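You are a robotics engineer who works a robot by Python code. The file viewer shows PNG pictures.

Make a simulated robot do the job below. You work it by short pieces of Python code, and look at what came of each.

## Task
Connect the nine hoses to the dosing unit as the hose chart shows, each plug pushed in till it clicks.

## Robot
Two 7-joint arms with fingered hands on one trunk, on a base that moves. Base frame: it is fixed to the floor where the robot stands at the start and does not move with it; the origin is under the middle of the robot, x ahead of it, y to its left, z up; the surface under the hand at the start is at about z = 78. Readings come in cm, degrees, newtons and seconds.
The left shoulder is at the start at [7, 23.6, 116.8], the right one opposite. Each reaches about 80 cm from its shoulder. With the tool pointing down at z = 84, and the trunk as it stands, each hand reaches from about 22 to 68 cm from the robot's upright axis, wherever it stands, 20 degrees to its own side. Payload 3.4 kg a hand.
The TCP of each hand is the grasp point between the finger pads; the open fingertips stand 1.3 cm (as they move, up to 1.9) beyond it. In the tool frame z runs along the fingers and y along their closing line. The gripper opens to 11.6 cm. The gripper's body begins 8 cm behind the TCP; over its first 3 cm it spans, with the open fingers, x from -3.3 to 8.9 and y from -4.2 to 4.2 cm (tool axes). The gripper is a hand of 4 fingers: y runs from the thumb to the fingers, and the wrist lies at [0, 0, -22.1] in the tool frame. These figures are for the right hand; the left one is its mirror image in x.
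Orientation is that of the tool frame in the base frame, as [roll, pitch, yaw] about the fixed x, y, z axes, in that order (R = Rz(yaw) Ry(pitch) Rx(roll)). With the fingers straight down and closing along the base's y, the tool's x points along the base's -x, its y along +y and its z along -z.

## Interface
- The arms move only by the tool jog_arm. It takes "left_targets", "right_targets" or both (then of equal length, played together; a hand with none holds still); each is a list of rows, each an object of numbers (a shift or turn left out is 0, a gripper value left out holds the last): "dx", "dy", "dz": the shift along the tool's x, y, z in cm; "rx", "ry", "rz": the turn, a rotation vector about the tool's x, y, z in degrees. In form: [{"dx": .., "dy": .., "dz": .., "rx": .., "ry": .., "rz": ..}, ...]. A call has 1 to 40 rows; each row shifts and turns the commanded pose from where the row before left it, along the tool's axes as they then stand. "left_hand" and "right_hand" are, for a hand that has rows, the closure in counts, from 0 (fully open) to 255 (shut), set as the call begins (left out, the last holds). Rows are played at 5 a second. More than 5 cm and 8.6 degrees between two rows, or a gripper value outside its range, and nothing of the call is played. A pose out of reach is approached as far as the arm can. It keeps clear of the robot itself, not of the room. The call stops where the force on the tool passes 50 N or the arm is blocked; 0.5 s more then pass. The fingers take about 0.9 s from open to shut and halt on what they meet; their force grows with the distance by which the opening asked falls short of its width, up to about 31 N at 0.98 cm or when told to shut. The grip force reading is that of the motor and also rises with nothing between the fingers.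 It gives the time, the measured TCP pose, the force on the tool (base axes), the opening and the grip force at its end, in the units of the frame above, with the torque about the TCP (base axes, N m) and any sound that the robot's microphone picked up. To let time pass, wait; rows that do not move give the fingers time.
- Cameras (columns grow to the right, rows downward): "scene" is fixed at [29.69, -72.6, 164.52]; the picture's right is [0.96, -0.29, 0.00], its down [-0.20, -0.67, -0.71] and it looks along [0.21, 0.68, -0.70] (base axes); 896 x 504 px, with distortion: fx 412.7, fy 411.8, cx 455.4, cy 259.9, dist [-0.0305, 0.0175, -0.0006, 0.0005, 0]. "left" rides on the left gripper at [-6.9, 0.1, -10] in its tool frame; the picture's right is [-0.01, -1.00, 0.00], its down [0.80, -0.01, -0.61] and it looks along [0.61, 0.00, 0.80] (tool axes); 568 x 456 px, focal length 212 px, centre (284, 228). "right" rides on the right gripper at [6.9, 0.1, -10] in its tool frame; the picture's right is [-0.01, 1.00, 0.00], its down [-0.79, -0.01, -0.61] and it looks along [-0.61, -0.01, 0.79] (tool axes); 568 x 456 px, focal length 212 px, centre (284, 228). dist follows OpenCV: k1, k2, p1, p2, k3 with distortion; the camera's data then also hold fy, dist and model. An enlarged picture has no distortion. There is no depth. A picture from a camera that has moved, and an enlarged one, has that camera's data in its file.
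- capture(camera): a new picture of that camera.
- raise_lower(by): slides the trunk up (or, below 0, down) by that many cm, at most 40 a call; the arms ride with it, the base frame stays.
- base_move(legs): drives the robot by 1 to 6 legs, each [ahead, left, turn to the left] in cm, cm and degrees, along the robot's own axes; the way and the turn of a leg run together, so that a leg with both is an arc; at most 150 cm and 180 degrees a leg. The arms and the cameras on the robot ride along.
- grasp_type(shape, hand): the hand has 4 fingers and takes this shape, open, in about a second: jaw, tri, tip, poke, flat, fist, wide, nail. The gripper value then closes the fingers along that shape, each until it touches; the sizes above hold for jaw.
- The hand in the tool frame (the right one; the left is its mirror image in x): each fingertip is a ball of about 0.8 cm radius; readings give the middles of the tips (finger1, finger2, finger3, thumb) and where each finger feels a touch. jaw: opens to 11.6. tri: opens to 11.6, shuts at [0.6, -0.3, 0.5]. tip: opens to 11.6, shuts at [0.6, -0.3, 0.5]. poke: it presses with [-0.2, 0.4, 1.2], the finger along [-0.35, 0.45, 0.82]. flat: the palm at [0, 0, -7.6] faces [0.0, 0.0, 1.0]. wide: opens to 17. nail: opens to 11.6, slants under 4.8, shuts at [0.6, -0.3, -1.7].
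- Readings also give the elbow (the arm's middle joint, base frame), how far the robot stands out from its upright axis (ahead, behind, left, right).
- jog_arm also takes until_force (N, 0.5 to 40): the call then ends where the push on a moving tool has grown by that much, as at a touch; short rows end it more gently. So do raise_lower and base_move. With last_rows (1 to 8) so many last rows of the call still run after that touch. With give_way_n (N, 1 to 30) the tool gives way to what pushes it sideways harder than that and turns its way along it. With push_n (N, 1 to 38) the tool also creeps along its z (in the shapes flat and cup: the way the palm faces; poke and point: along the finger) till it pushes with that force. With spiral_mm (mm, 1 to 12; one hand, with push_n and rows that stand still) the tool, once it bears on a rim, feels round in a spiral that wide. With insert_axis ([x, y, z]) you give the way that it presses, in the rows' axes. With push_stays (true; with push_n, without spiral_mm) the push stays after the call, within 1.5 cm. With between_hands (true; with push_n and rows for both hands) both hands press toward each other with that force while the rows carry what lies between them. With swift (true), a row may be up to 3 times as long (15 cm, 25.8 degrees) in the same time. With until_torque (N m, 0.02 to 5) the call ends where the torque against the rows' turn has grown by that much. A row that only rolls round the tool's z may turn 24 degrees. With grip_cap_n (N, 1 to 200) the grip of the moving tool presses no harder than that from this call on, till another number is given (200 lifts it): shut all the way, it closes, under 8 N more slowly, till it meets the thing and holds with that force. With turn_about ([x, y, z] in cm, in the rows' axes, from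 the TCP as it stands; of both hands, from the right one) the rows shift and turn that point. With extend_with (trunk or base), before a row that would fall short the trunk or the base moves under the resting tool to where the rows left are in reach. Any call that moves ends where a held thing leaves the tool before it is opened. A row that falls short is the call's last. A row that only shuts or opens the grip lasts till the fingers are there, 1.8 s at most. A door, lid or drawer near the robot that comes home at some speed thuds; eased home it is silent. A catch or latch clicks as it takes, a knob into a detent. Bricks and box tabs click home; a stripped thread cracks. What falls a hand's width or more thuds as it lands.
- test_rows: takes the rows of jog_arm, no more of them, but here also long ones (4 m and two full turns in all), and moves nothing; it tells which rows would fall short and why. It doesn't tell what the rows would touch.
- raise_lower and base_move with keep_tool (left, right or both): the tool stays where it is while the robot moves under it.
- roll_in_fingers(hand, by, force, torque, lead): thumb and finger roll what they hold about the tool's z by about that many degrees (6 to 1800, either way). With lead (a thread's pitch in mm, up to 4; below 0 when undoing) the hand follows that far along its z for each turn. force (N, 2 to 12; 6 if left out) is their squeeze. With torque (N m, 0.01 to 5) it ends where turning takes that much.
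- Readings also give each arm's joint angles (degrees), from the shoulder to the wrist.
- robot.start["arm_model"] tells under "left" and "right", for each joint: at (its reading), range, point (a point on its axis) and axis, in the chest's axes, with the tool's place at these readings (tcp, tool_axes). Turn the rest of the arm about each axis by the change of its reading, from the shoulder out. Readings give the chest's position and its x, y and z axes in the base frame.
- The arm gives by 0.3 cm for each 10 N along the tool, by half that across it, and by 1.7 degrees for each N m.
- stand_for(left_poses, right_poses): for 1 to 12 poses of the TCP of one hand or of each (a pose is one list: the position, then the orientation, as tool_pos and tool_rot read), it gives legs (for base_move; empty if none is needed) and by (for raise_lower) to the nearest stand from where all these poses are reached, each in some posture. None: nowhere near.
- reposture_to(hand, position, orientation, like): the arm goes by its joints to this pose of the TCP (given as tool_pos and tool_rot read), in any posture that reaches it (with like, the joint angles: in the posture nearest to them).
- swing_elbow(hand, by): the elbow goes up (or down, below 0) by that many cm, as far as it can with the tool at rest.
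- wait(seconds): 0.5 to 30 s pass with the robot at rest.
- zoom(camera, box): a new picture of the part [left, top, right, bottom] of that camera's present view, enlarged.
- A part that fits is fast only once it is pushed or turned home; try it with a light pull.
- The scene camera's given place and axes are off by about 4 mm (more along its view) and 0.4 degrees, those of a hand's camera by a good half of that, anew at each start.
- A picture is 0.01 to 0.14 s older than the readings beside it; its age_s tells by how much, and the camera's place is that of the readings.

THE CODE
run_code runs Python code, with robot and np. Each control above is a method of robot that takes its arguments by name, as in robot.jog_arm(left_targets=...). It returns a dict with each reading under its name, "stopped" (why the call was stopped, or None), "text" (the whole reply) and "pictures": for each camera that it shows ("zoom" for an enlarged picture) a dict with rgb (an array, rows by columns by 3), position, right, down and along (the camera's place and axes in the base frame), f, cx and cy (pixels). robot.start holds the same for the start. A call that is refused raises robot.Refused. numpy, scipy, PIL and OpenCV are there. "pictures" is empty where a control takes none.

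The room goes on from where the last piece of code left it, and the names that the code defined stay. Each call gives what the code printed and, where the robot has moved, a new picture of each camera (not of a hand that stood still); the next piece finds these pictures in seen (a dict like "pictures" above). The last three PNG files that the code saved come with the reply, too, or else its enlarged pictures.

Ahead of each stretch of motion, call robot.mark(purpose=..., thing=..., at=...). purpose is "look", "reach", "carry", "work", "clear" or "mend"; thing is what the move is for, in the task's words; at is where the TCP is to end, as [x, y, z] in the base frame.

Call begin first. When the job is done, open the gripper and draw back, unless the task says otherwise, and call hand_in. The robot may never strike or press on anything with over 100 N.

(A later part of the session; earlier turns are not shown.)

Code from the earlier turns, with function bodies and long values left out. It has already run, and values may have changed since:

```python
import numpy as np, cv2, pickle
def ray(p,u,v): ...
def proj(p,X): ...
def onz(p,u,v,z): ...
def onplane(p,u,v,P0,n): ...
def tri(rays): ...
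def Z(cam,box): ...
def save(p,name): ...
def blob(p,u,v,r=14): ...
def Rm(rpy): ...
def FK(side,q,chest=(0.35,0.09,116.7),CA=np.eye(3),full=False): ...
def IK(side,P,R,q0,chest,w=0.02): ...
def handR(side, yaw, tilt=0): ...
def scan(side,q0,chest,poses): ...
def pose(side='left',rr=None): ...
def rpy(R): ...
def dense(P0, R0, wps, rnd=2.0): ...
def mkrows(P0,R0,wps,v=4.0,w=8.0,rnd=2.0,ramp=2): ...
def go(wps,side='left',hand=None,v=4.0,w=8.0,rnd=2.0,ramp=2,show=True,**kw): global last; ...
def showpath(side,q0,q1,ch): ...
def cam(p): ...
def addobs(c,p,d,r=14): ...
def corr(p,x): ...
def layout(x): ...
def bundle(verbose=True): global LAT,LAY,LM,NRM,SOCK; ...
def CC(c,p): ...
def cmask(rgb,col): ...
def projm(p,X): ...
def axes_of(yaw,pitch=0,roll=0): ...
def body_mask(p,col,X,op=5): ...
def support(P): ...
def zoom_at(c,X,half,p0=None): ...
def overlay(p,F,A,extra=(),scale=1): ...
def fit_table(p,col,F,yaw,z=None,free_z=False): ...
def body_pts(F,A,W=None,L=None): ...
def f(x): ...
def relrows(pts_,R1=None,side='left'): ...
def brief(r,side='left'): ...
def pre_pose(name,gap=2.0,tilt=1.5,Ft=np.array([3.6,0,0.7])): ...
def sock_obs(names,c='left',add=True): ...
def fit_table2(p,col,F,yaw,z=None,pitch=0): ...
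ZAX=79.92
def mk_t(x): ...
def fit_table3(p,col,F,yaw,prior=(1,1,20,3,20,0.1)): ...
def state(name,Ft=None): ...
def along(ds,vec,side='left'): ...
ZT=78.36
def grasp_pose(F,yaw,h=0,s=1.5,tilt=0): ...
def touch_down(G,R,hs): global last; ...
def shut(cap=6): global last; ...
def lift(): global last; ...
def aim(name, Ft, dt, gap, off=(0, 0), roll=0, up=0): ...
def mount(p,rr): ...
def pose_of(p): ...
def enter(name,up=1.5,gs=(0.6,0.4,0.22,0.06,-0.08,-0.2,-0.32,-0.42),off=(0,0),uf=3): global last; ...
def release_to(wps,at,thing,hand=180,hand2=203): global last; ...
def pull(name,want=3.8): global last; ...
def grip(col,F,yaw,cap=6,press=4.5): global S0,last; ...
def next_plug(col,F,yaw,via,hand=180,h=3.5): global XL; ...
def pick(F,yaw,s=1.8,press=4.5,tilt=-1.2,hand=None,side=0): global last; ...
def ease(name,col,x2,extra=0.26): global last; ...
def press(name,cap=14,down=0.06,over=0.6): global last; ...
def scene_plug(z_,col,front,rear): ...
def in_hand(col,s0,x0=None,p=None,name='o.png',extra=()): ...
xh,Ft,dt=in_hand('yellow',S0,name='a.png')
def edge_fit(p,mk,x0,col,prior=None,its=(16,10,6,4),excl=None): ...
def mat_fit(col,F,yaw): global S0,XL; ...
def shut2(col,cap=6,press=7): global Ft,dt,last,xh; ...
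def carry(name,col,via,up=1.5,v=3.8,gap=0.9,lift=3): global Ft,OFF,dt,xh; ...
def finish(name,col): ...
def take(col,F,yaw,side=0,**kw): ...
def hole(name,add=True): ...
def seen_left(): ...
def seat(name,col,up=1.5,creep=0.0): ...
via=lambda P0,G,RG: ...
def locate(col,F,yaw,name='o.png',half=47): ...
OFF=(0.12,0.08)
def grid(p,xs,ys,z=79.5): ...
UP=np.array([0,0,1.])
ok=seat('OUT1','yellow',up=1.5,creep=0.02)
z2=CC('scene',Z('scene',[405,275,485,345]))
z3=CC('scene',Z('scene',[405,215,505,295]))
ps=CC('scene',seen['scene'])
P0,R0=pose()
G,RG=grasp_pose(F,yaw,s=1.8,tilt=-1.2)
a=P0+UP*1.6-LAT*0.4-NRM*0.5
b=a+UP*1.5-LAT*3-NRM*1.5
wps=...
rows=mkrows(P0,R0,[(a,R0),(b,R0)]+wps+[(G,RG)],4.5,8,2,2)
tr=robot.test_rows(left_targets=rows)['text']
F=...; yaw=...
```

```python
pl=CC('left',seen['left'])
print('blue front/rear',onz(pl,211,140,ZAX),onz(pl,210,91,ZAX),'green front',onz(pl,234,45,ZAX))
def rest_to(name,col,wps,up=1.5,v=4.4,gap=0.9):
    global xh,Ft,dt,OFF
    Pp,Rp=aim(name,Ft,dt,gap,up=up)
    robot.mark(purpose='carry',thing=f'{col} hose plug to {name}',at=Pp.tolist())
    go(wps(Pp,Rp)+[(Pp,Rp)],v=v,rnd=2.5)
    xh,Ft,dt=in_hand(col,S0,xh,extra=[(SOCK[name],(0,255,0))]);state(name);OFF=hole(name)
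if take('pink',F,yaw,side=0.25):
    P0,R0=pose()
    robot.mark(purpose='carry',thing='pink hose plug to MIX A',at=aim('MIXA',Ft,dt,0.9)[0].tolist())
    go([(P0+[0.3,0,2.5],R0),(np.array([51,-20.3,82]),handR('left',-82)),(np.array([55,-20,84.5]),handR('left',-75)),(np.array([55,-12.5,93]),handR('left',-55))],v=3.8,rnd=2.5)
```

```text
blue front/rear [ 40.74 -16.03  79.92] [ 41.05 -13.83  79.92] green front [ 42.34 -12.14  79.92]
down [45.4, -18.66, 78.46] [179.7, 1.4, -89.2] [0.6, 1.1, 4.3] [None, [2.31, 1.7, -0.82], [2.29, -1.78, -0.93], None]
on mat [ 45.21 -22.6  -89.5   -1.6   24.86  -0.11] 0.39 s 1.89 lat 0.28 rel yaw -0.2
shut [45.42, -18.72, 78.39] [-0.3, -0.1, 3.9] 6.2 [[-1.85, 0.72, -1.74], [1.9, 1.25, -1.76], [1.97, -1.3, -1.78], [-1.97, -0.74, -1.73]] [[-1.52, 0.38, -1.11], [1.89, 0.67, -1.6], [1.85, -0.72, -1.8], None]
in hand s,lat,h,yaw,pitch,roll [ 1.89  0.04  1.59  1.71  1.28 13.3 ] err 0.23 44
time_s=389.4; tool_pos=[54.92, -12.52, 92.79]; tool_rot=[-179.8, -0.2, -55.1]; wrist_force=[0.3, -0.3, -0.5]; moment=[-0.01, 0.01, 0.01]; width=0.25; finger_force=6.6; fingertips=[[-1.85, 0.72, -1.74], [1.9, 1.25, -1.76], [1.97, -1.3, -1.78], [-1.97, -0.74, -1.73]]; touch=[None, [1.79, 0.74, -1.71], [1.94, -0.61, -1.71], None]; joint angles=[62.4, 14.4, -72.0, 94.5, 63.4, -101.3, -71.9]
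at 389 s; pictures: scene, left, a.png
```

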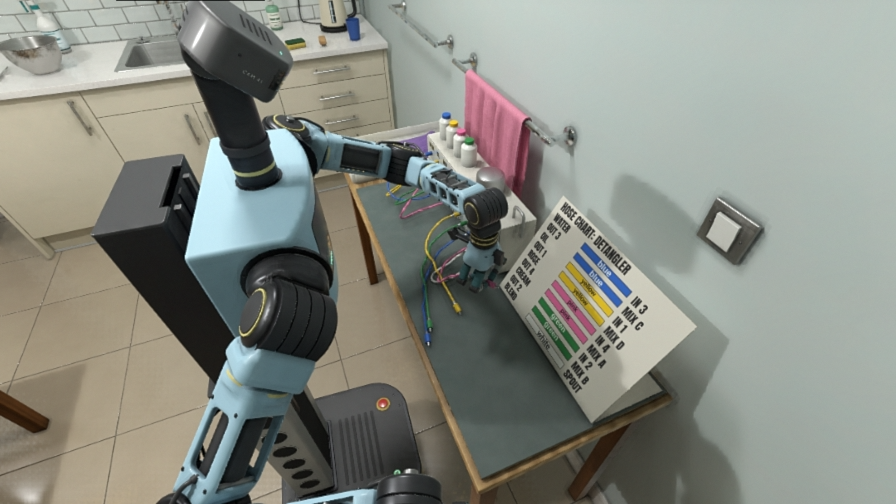

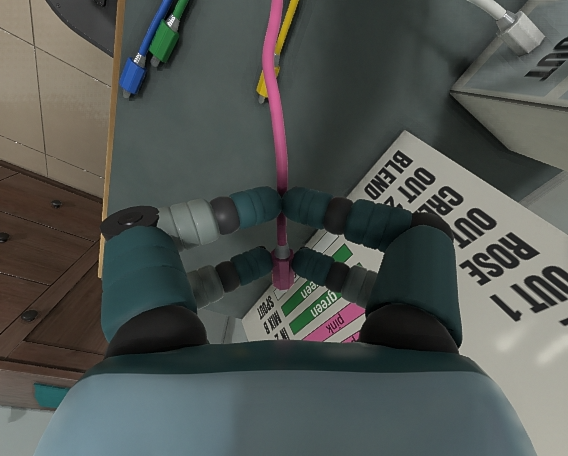

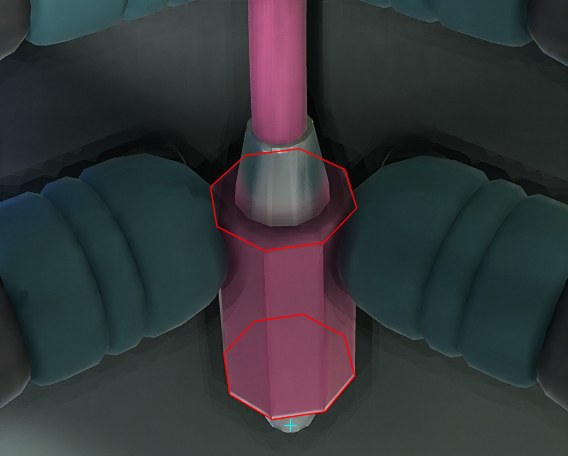

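```python
rest_to('MIXA','pink',lambda Pp,Rp:[(np.array([51.5,3,94.5]),handR('left',-22)),(np.array([52.5,21,91.3]),handR('left',3)),(Pp-NRM*2.2+[0,0,0.2],Rp)],v=4.6)
```

```text
time_s=393.0; tool_pos=[56.69, 24.41, 89.76]; tool_rot=[-179.8, 0.0, 3.7]; wrist_force=[0.5, 0.0, -0.3]; moment=[-0.02, 0.02, 0.02]; width=0.19; finger_force=5.8; fingertips=[[-1.85, 0.72, -1.74], [1.91, 1.21, -1.8], [1.93, -1.17, -1.76], [-1.97, -0.74, -1.73]]; touch=[None, [1.81, 0.68, -1.56], [1.94, -0.57, -1.7], None]; joint angles=[46.7, 69.9, -56.5, 102.2, 74.7, -85.3, -57.6]
in hand s,lat,h,yaw,pitch,roll [ 1.89  0.05  1.38  1.52 -3.06  6.22] err 0.34 36
  shoulder to face 1.90  lat 0.05  up -0.29   force n 0.5 l -0.0 z -0.3
hole MIXA lat 0.07 up 0.01 -> aim lat 0.13 up 0.21 [  59   52 2371]
at 393 s; pictures: scene, left, o.png
```

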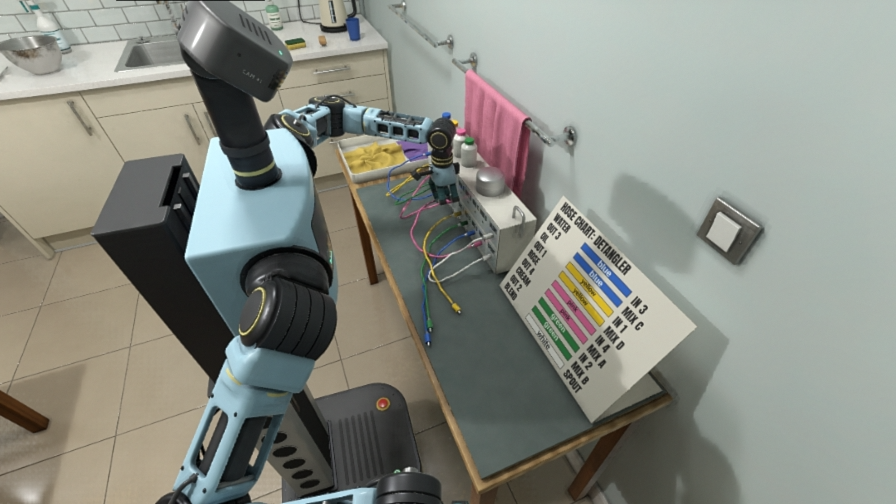

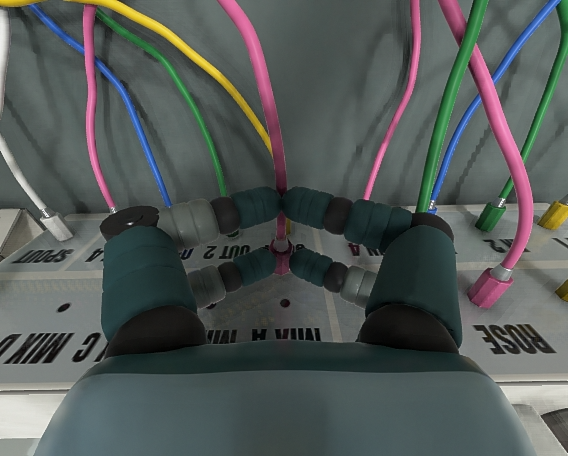

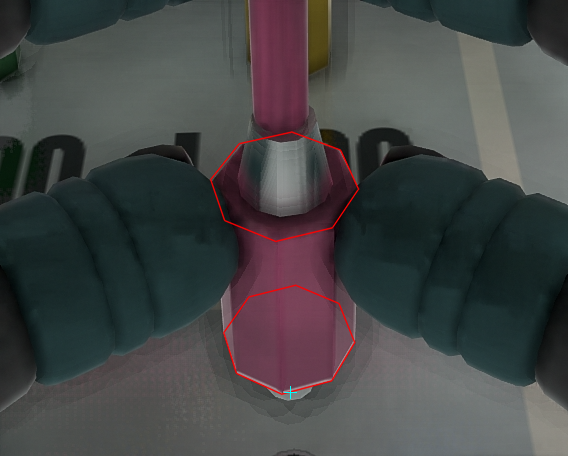

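```python
ok=seat('MIXA','pink',up=1.5,creep=0.06);print(ok)
```

```text
time_s=395.3; tool_pos=[58.1, 24.66, 89.79]; tool_rot=[179.7, -4.5, 4.0]; wrist_force=[0.0, -0.2, 0.0]; moment=[0.0, -0.01, -0.03]; width=0.03; finger_force=5.7; fingertips=[[-1.85, 0.72, -1.74], [1.92, 0.9, -2.09], [1.93, -0.8, -1.97], [-1.97, -0.74, -1.73]]; touch=[None, [1.62, 0.59, -1.53], None, None]; joint angles=[46.0, 70.6, -55.8, 102.8, 72.9, -81.3, -57.0]
  shoulder to face 0.58  lat 0.20  up 0.03   force n -0.0 l -0.2 z 0.0
CHECK entry
in hand s,lat,h,yaw,pitch,roll [  1.89  -0.25   1.31  -5.84 -14.55  30.15] err 0.22 8
False
at 395 s; pictures: scene, left, a.png
```

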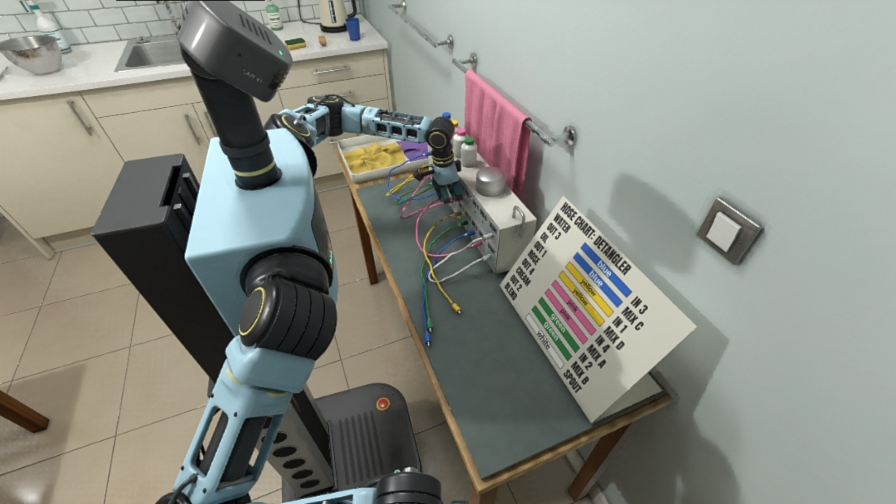

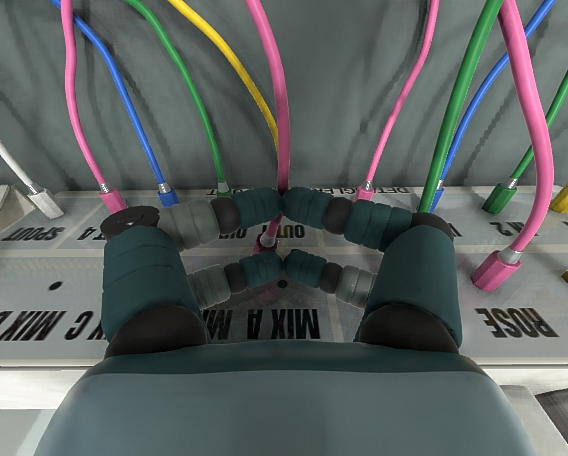

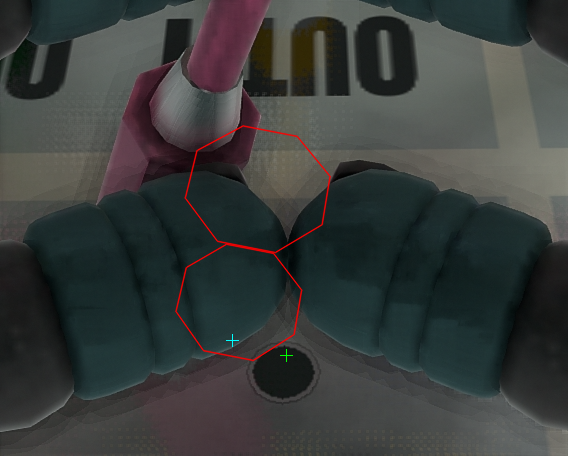

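```python
z3=CC('scene',Z('scene',[375,175,505,285]))
save(grid(z3,range(35,66,5),range(-25,61,5)),'c.png')
```

```text
at 395 s; pictures: c.png
```

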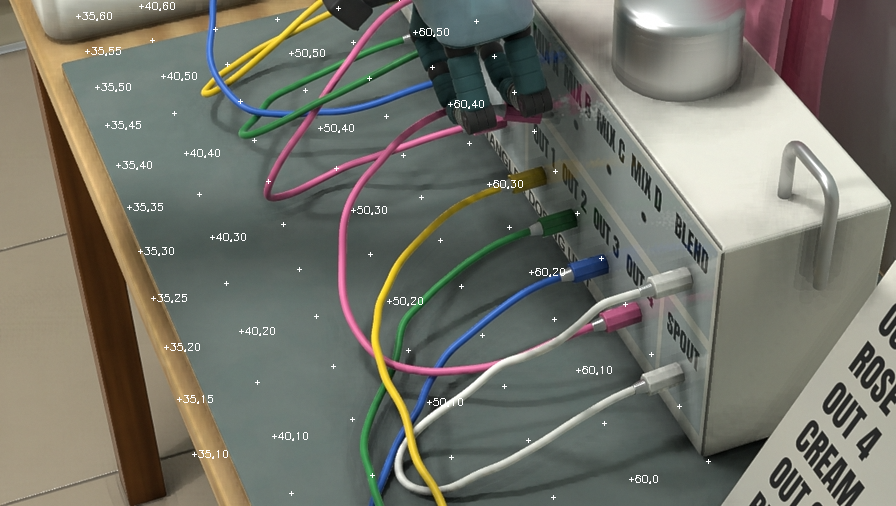

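```python
P0,R0=pose();T=np.array([42.3,23.5,ZT+1.8]);RT=handR('left',62)
robot.mark(purpose='mend',thing='pink hose plug',at=T.tolist())
go([(P0-NRM*4,R0),(np.array([46,24,86.5]),handR('left',40)),(T+[0.3,0,1.5],RT),(T,RT)],v=3.5,rnd=2.5)
save(grid(CC('scene',Z('scene',[375,175,505,285])),range(35,66,5),range(-25,61,5)),'c.png')
```

```text
time_s=398.0; tool_pos=[42.21, 23.34, 80.3]; tool_rot=[-179.9, -0.2, 62.3]; wrist_force=[-0.5, -0.3, -0.4]; moment=[0.01, -0.01, -0.02]; width=0.03; finger_force=6.1; fingertips=[[-1.85, 0.72, -1.74], [1.92, 0.9, -2.09], [1.93, -0.8, -1.97], [-1.97, -0.74, -1.73]]; touch=[None, [1.62, 0.66, -1.59], None, None]; joint angles=[25.8, 87.5, -65.6, 123.7, 63.1, -59.4, 15.5]
at 398 s; pictures: scene, left, c.png
```

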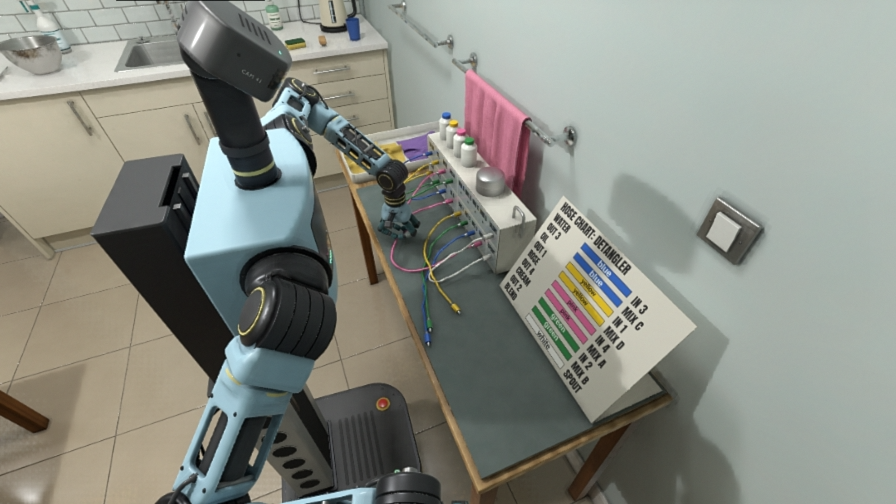

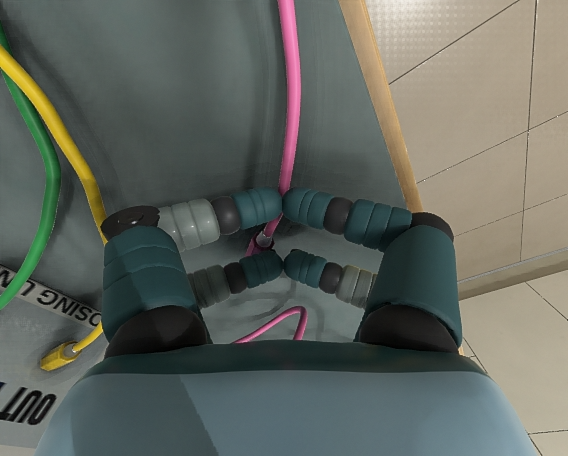

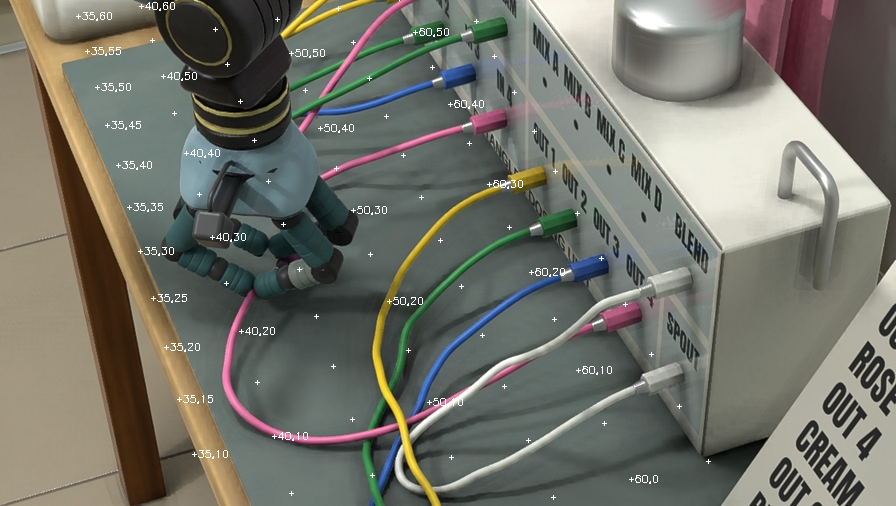

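```python
P0,R0=pose()
robot.mark(purpose='mend',thing='pink hose plug',at=(P0+UP*1.6).tolist())
last=robot.jog_arm(left_targets=[{'dz':0.15}],left_hand=198)
go([(P0+UP*1.5+[-0.2,0.2,0],handR('left',54,-1.2))],hand=198,v=1.2,ramp=1)
z_=Z('left',[170,130,400,315]);save(grid(CC('left',z_),range(38,50,2),range(18,34,2),ZAX),'a.png')
save(grid(CC('scene',Z('scene',[375,175,505,285])),range(35,66,5),range(-25,61,5)),'c.png')
```

```text
time_s=399.8; tool_pos=[41.96, 23.51, 81.81]; tool_rot=[179.6, 1.2, 54.0]; wrist_force=[0.1, -0.4, 0.3]; moment=[0.0, -0.02, -0.03]; width=2.64; finger_force=0.1; fingertips=[[-1.91, 2.05, -1.79], [1.85, 2.09, -1.79], [1.86, -2.05, -1.7], [-1.86, -2.13, -1.79]]; joint angles=[26.4, 90.7, -64.7, 125.4, 67.2, -58.8, 5.1]
at 400 s; pictures: scene, left, a.png, c.png
```

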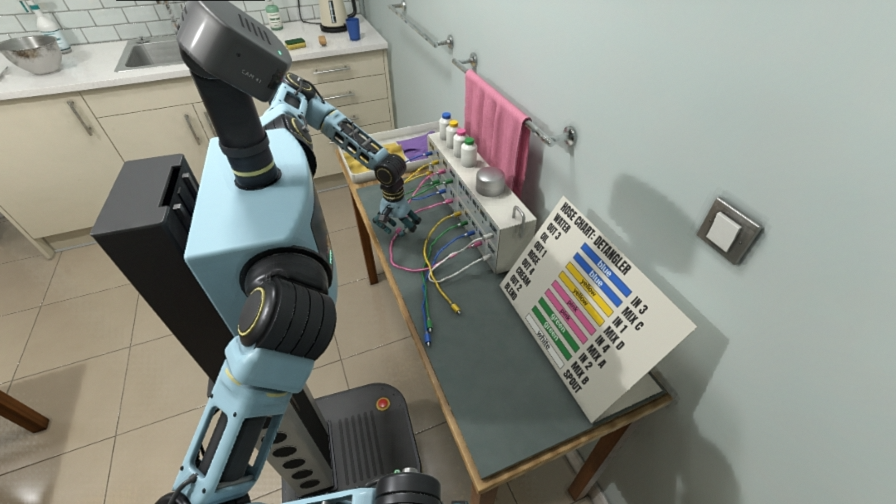

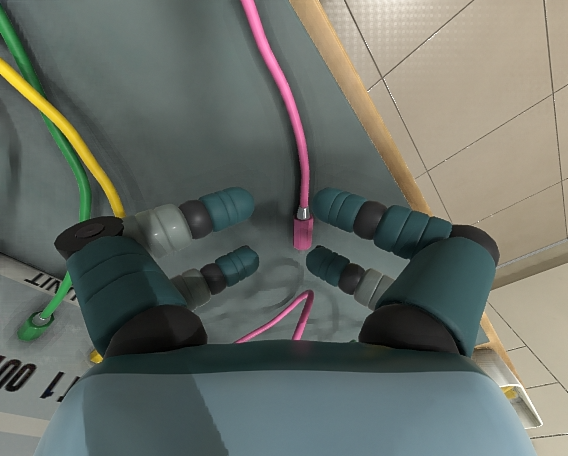

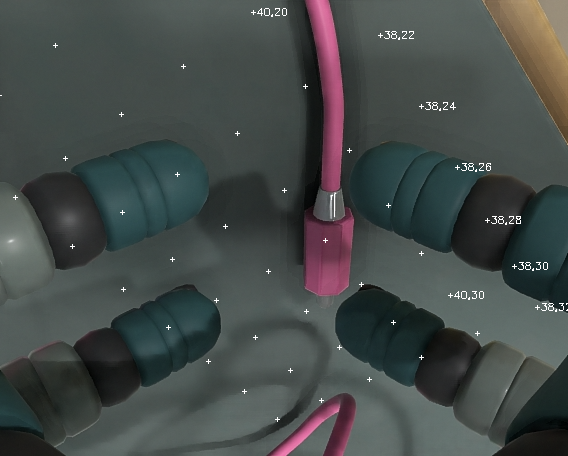

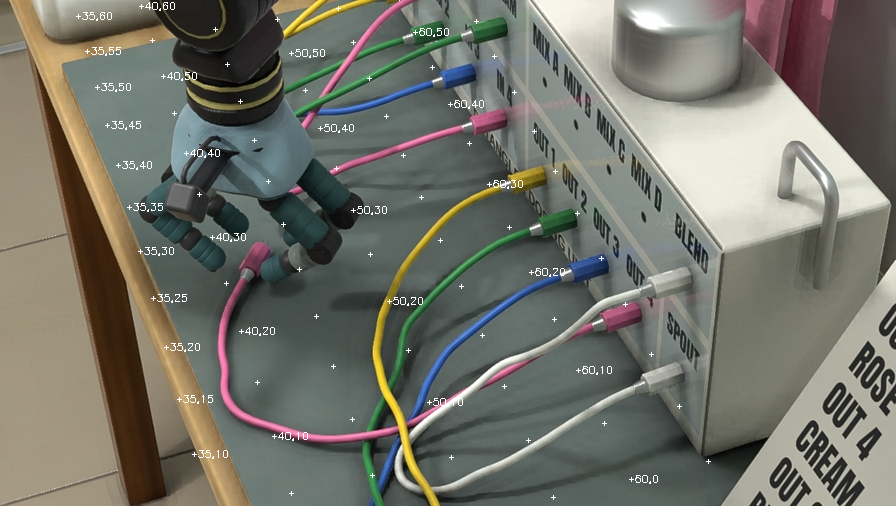

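```python
q=CC('left',z_);a_=onz(q,328,284,ZAX);b_=onz(q,330,215,ZAX);print(a_,b_,np.degrees(np.arctan2(*(a_-b_)[[1,0]])))
F,yaw,XL=locate('pink',a_,np.degrees(np.arctan2(*(a_-b_)[[1,0]])))
```

```text
[42.82 27.44 79.92] [41.44 25.37 79.92] 56.325157063948126
plug x,y,yaw,pitch,roll,dz [42.81 27.28 55.15  1.03 18.01 -0.  ] err 0.02 75
at 400 s; pictures: o.png
```

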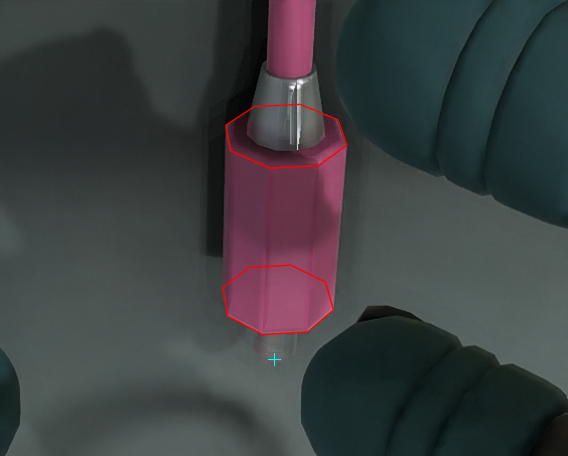

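```python
if take('pink',F,yaw,s=1.7,hand=204):
    carry('MIXA','pink',via=lambda Pp,Rp:[(np.array([45.5,24,87]),handR('left',30)),(Pp-NRM*4.5+[0,0,0.1],Rp)],lift=2.5,v=4.6)
```

```text
down [40.88, 24.49, 78.45] [180.0, 1.1, 54.9] [1.2, -0.3, 4.5] [None, [2.3, 1.78, -0.82], [2.32, -1.69, -0.79], None]
on mat [42.87 27.26 55.4   0.96 17.82 -0.12] 0.03 s 1.58 lat 0.03 rel yaw 0.5
shut [40.78, 24.41, 78.24] [-0.8, -0.4, 3.1] 6.2 [[-1.91, 0.86, -1.71], [1.88, 1.29, -1.78], [1.95, -1.3, -1.83], [-1.95, -0.73, -1.68]] [[-1.69, 0.31, -1.17], [1.98, 0.74, -1.58], [1.94, -0.69, -1.74], [-1.5, -0.23, -1.11]]
in hand s,lat,h,yaw,pitch,roll [ 1.58  0.03  1.65  1.87  0.73 26.68] err 0.04 42
time_s=406.4; tool_pos=[56.95, 24.32, 89.66]; tool_rot=[-180.0, -0.4, 3.6]; wrist_force=[-0.3, -0.9, 0.0]; moment=[0.0, 0.01, 0.02]; width=0.23; finger_force=6.4; fingertips=[[-1.91, 0.86, -1.71], [1.88, 1.29, -1.78], [1.95, -1.21, -1.82], [-1.95, -0.73, -1.68]]; touch=[None, [1.82, 0.76, -1.74], [1.93, -0.75, -1.66], None]; joint angles=[43.0, 68.2, -51.5, 101.4, 73.0, -86.7, -58.3]
in hand s,lat,h,yaw,pitch,roll [ 1.58  0.03  1.62  1.83  0.47 27.91] err 0.07 38
  shoulder to face 1.97  lat -0.08  up -0.01   force n -0.4 l -0.9 z 0.0
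hole MIXA lat 0.04 up 0.06 -> aim lat 0.04 up 0.11 [  60   51 2355]
at 406 s; pictures: scene, left, a.png, o.png
```

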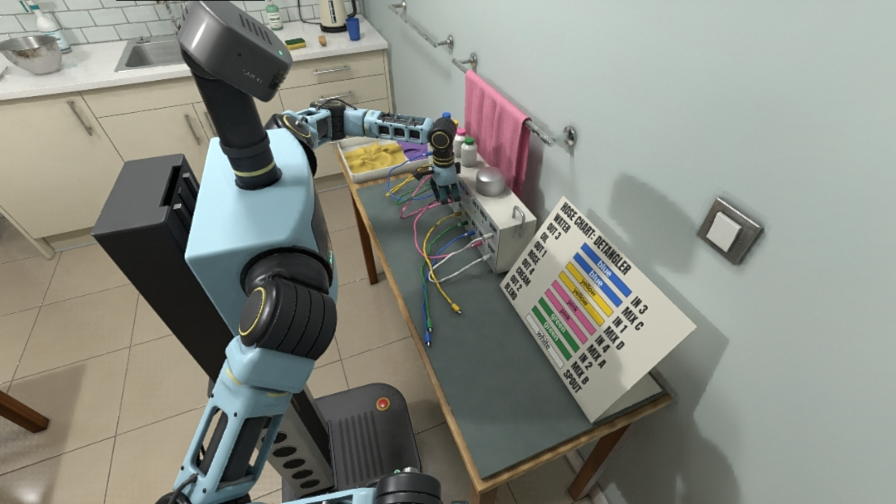

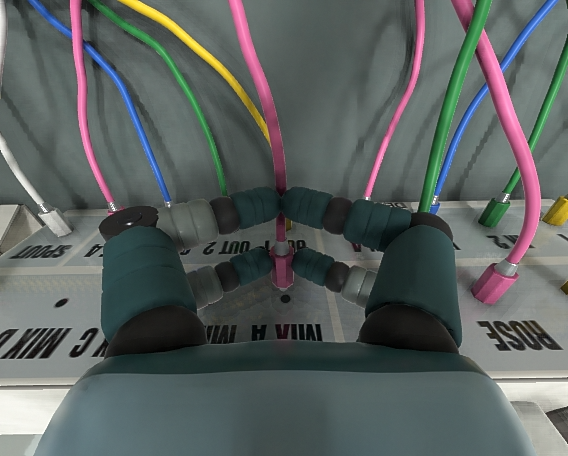

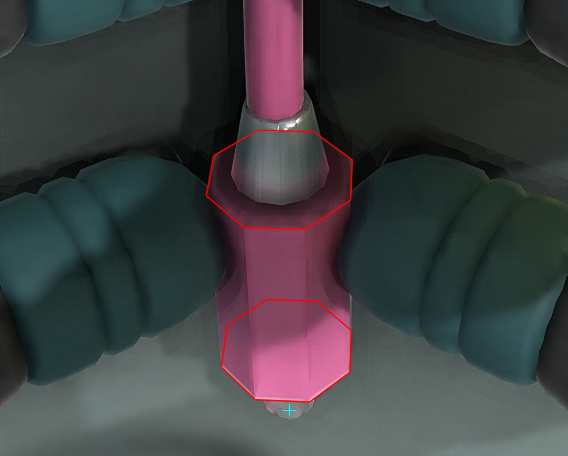

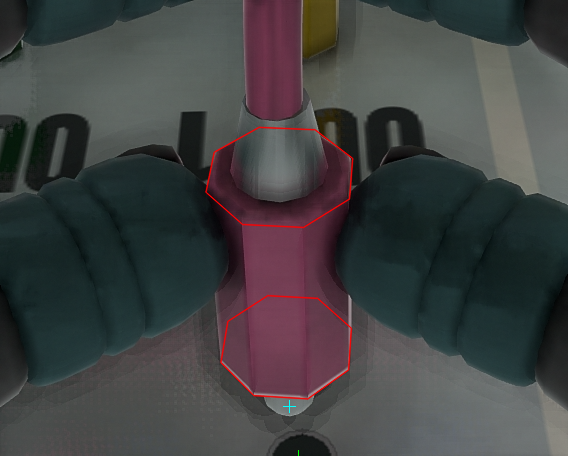

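```python
ok=seat('MIXA','pink',up=1.5,creep=0.0);print(ok)
if ok:
    save(grid(CC('scene',Z('scene',[385,200,505,290])),range(35,66,5),range(-25,61,5)),'c.png')
    z2=CC('scene',Z('scene',[405,275,495,350]));save(grid(z2,range(35,66,5),range(-25,31,5)),'b.png')
```

```text
time_s=408.5; stopped=stopped in row 7 (left hand): the force on the tool changed by as much as was asked; the commanded pose now lies on the row's line, as far along as the tool got; tool_pos=[58.23, 24.54, 89.64]; tool_rot=[-179.5, -1.2, 3.4]; wrist_force=[-1.3, -0.2, -0.5]; moment=[0.06, 0.0, 0.03]; width=0.23; finger_force=6.6; fingertips=[[-1.91, 0.86, -1.71], [1.88, 1.29, -1.78], [1.95, -1.21, -1.82], [-1.95, -0.73, -1.68]]; touch=[None, [1.82, 0.66, -1.69], [1.93, -0.62, -1.7], None]; joint angles=[44.0, 66.5, -51.5, 99.2, 71.6, -87.0, -59.3]
  shoulder to face 0.70  lat -0.00  up 0.02   force n -1.3 l -0.1 z -0.5
  shoulder to face 0.70  lat -0.00  up 0.02   force n -1.3 l -0.1 z -0.5
time_s=410.6; tool_pos=[58.94, 24.78, 89.57]; tool_rot=[-179.4, -1.4, 3.4]; wrist_force=[-10.9, -1.6, -0.4]; moment=[0.05, -0.2, -0.05]; width=0.14; finger_force=13.8; fingertips=[[-1.91, 0.86, -1.71], [1.93, 1.18, -1.8], [2.0, -1.1, -1.92], [-1.97, -0.59, -1.72]]; touch=[None, [1.8, 0.69, -1.71], [1.94, -0.56, -1.66], None]; joint angles=[45.0, 64.6, -51.6, 96.6, 70.9, -87.6, -60.5]
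  * heard snap
  shoulder to face -0.02  lat 0.16  up -0.04   force n -11.0 l -0.6 z -0.4
pull 0.77 cm -> 2.6 N None None
  shoulder to face 0.13  lat 0.03  up 0.01   force n 4.4 l 0.4 z 2.0
in hand s,lat,h,yaw,pitch,roll [ 1.58 -0.01  1.58  2.61  0.6  28.78] err 0.07 33
True
at 412 s; pictures: scene, left, o.png, c.png, b.png
```

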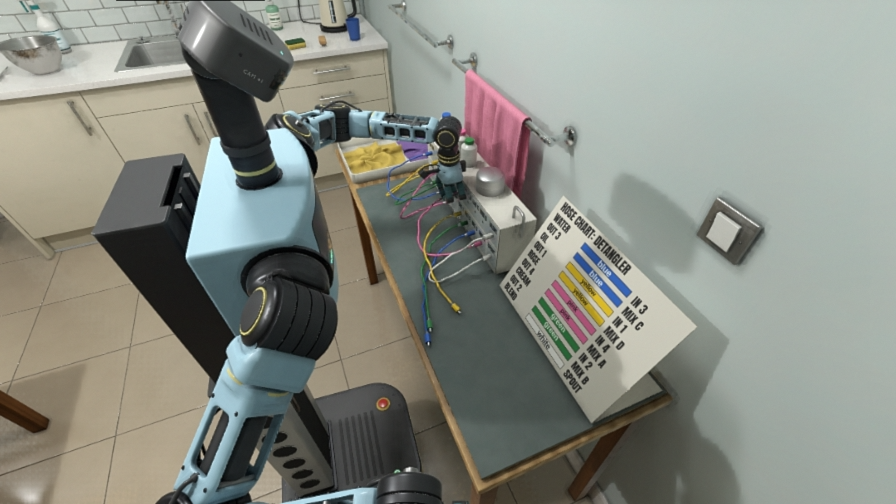

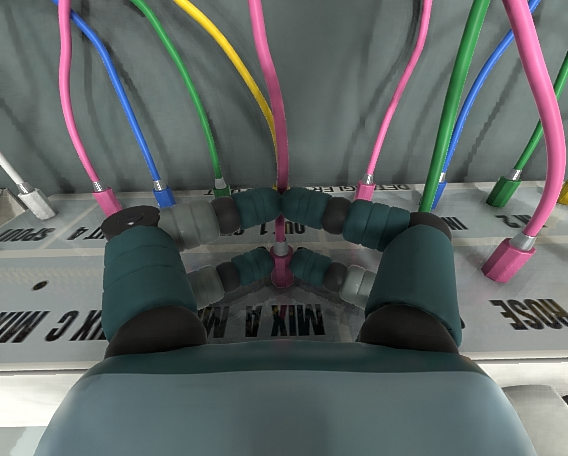

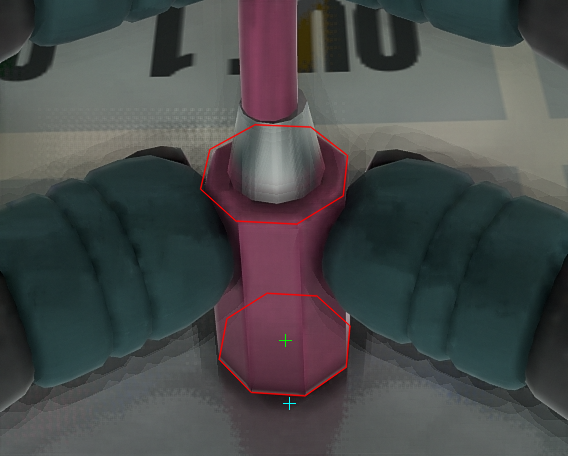

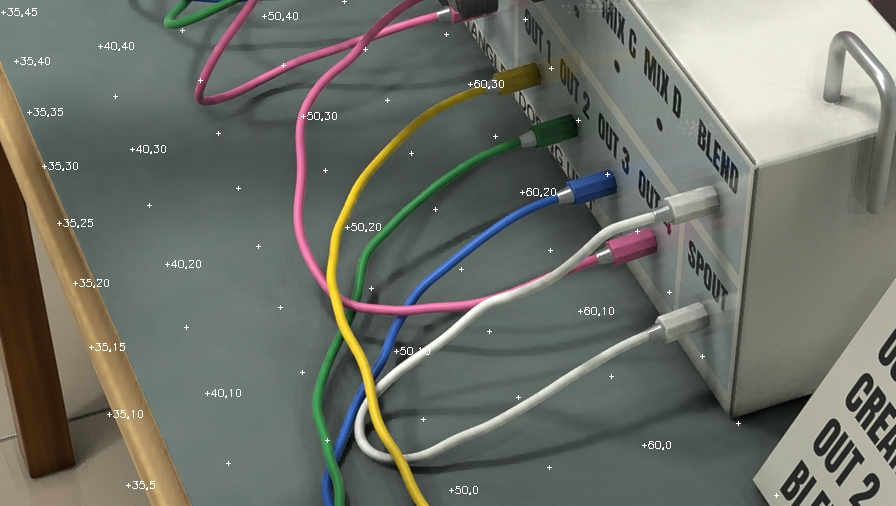

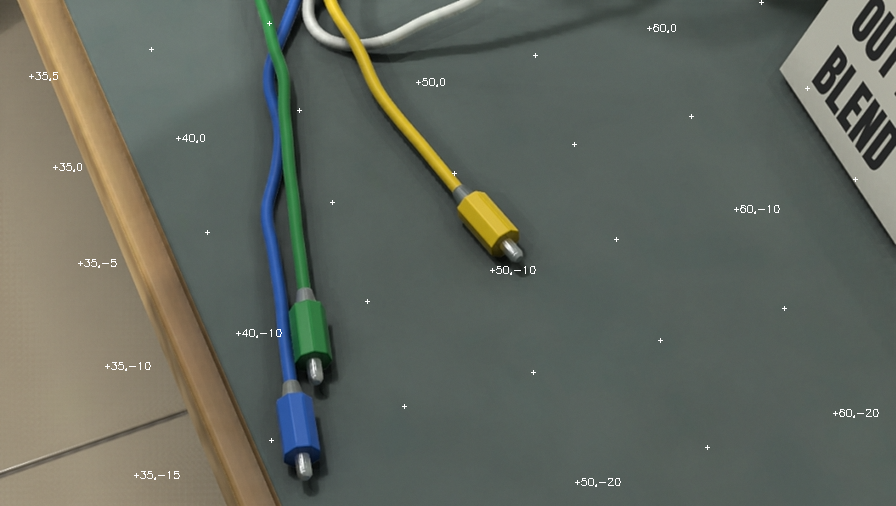

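```python
a_=onz(z2,506,240,ZAX);b_=onz(z2,470,202,ZAX+0.15);yw=np.degrees(np.arctan2(*(a_-b_)[[1,0]]));print(a_,b_,yw)
F,yaw=next_plug('yellow',a_[:2]+[0.1,0.5],yw,via=lambda P0,G,RG:[(np.array([53.5,17,95]),handR('left',-12)),(np.array([49.5,-2,91]),handR('left',yw+10))],hand=195)
```

```text
[50.83 -9.11 79.92] [50.03 -7.03 80.07] -68.86765584712568
released None None [-0.1, -0.6, -0.3]
time_s=417.9; tool_pos=[49.74, -5.3, 81.99]; tool_rot=[-179.9, 0.9, -68.8]; wrist_force=[0.4, -0.5, 0.0]; moment=[0.0, 0.01, 0.0]; width=2.16; finger_force=0.1; fingertips=[[-1.92, 1.93, -1.68], [1.92, 1.87, -1.79], [1.9, -1.83, -1.87], [-1.92, -1.89, -1.69]]; joint angles=[47.3, 29.5, -76.4, 106.1, 52.4, -91.8, -86.9]
plug x,y,yaw,pitch,roll,dz [ 50.74  -9.13 -72.76  -1.65  26.78  -0.13] err 0.04 71
at 418 s; pictures: scene, left, o.png
```

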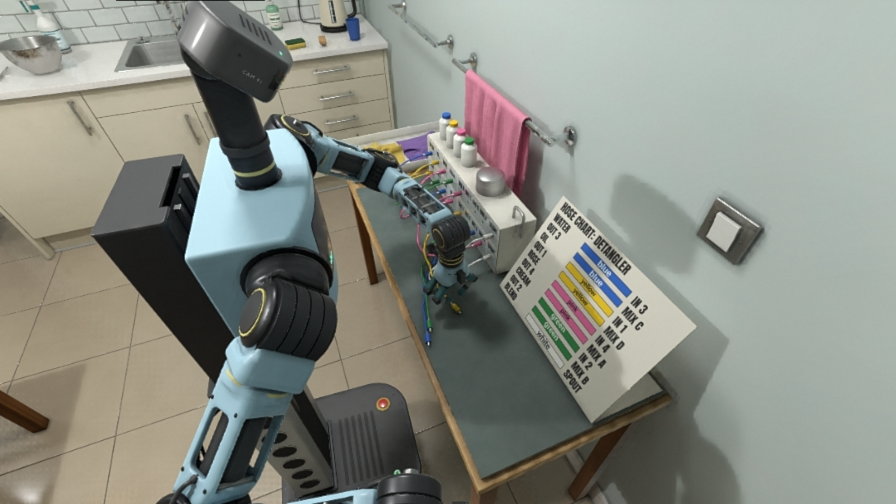

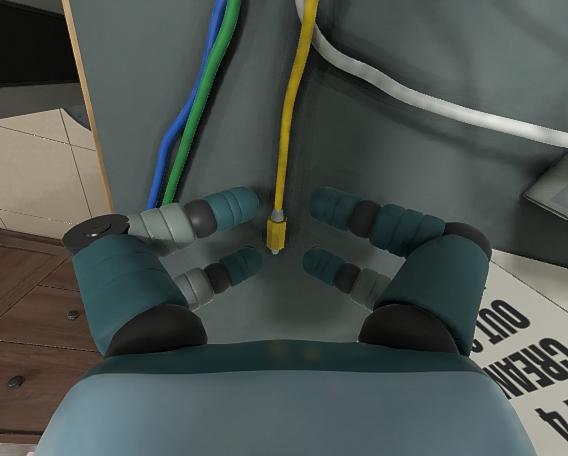

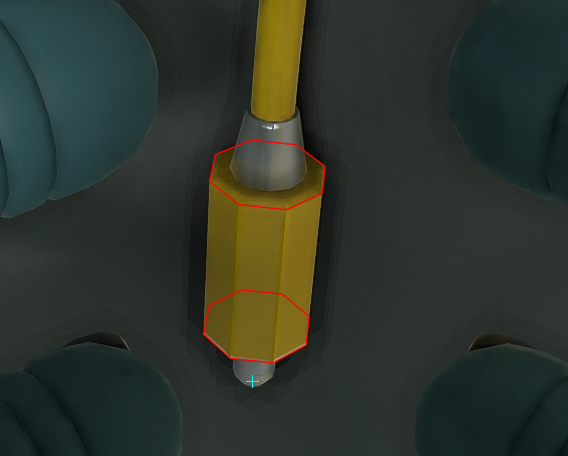

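```python
if take('yellow',F,yaw,s=1.75,tilt=-2.8):
    carry('MIXD','yellow',via=lambda Pp,Rp:[(np.array([50.5,-3,89]),handR('left',-52)),(np.array([52,6.5,92]),handR('left',-8)),(Pp-NRM*3+[0,0,0.4],Rp)],lift=3,v=4.6)
```

```text
down [49.77, -5.56, 78.53] [179.8, 2.8, -72.6] [-1.0, 1.3, 4.0] [None, [2.29, 1.7, -0.94], [2.36, -1.53, -0.9], None]
on mat [ 50.83  -9.08 -72.71  -0.9   27.57  -0.06] 0.04 s 1.75 lat 0.08 rel yaw -0.0
shut [49.79, -5.56, 78.48] [-0.2, 0.1, 4.5] 6.1 [[-1.87, 0.82, -1.65], [1.96, 1.36, -1.82], [1.94, -1.19, -1.79], [-1.87, -0.69, -1.68]] [None, [1.94, 0.77, -1.62], [1.92, -0.72, -1.63], [-1.61, -0.15, -1.18]]
in hand s,lat,h,yaw,pitch,roll [ 1.75  0.03  1.61  1.68  2.42 19.29] err 0.3 46
time_s=425.9; tool_pos=[58.03, 9.67, 89.52]; tool_rot=[-179.8, 0.7, 3.8]; wrist_force=[-0.8, -0.7, -0.2]; moment=[0.01, 0.0, 0.02]; width=0.1; finger_force=6.0; fingertips=[[-1.87, 0.82, -1.65], [1.96, 1.36, -1.82], [1.94, -1.19, -1.79], [-1.92, -0.68, -1.68]]; touch=[None, [1.84, 0.71, -1.68], [1.91, -0.57, -1.74], None]; joint angles=[45.7, 45.2, -52.8, 102.9, 61.9, -99.0, -40.5]
in hand s,lat,h,yaw,pitch,roll [ 1.75  0.02  1.56  1.7   1.22 18.51] err 0.03 41
  shoulder to face 2.09  lat 0.22  up -0.25   force n -0.9 l -0.6 z -0.2
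hole MIXD lat 0.01 up -0.03 -> aim lat 0.13 up 0.07 [  60   51 2410]
at 426 s; pictures: scene, left, a.png, o.png
```

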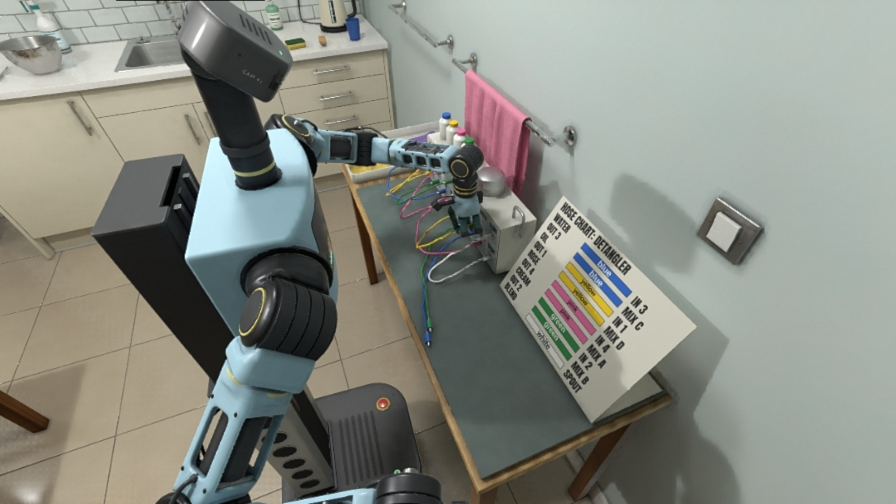

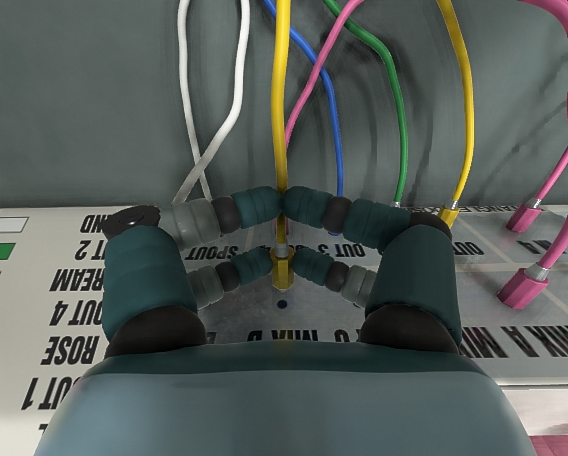

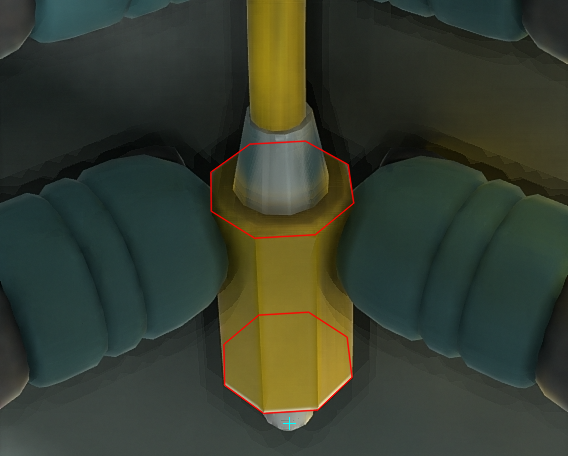

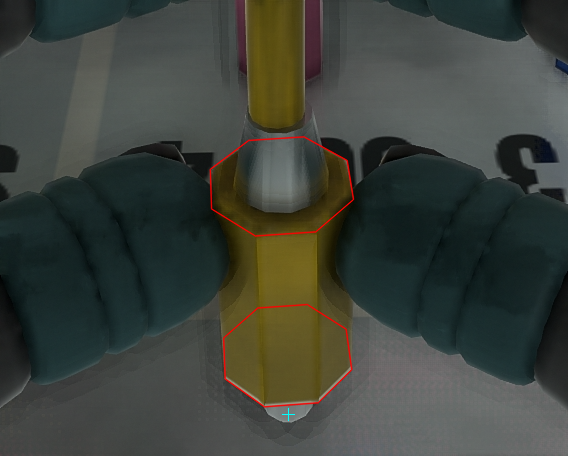

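```python
ok=seat('MIXD','yellow',up=1.5,creep=0.02);print(ok)
if ok:
    save(grid(CC('scene',Z('scene',[385,200,505,290])),range(35,66,5),range(-25,61,5)),'c.png')
    z2=CC('scene',Z('scene',[405,275,495,350]));save(grid(z2,range(35,66,5),range(-25,31,5)),'b.png')
```

```text
time_s=428.1; stopped=stopped in row 7 (left hand): the force on the tool changed by as much as was asked; the commanded pose now lies on the row's line, as far along as the tool got; tool_pos=[59.43, 9.56, 89.85]; tool_rot=[179.9, -0.2, 3.9]; wrist_force=[-0.8, 0.3, -0.8]; moment=[-0.03, -0.04, 0.03]; width=0.1; finger_force=6.5; fingertips=[[-1.87, 0.82, -1.65], [1.96, 1.36, -1.82], [1.94, -1.19, -1.79], [-1.92, -0.68, -1.68]]; touch=[None, [1.76, 0.75, -1.63], [1.88, -0.75, -1.77], None]; joint angles=[46.9, 43.9, -52.7, 100.3, 61.4, -98.6, -41.9]
  shoulder to face 0.73  lat -0.00  up 0.13   force n -0.8 l 0.4 z -0.8
  shoulder to face 0.73  lat -0.00  up 0.13   force n -0.8 l 0.4 z -0.8
time_s=430.2; tool_pos=[60.29, 9.58, 89.77]; tool_rot=[179.9, -0.3, 3.9]; wrist_force=[-10.8, -0.4, -0.1]; moment=[-0.01, -0.18, 0.05]; width=0.0; finger_force=13.8; fingertips=[[-1.82, 0.65, -1.71], [1.89, 1.19, -1.77], [1.94, -1.19, -1.79], [-1.9, -0.6, -1.65]]; touch=[None, [1.82, 0.64, -1.7], [1.94, -0.77, -1.79], None]; joint angles=[48.0, 42.6, -53.0, 97.4, 61.1, -98.4, -43.3]
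  * heard snap
  shoulder to face -0.13  lat -0.06  up 0.06   force n -10.8 l 0.6 z -0.1
pull 0.76 cm -> 2.3 N None None
  shoulder to face 0.02  lat 0.08  up 0.02   force n 4.2 l 1.0 z 1.3
in hand s,lat,h,yaw,pitch,roll [ 1.75  0.03  1.58  2.42  0.55 17.82] err 0.04 40
True
at 431 s; pictures: scene, left, o.png, c.png, b.png
```

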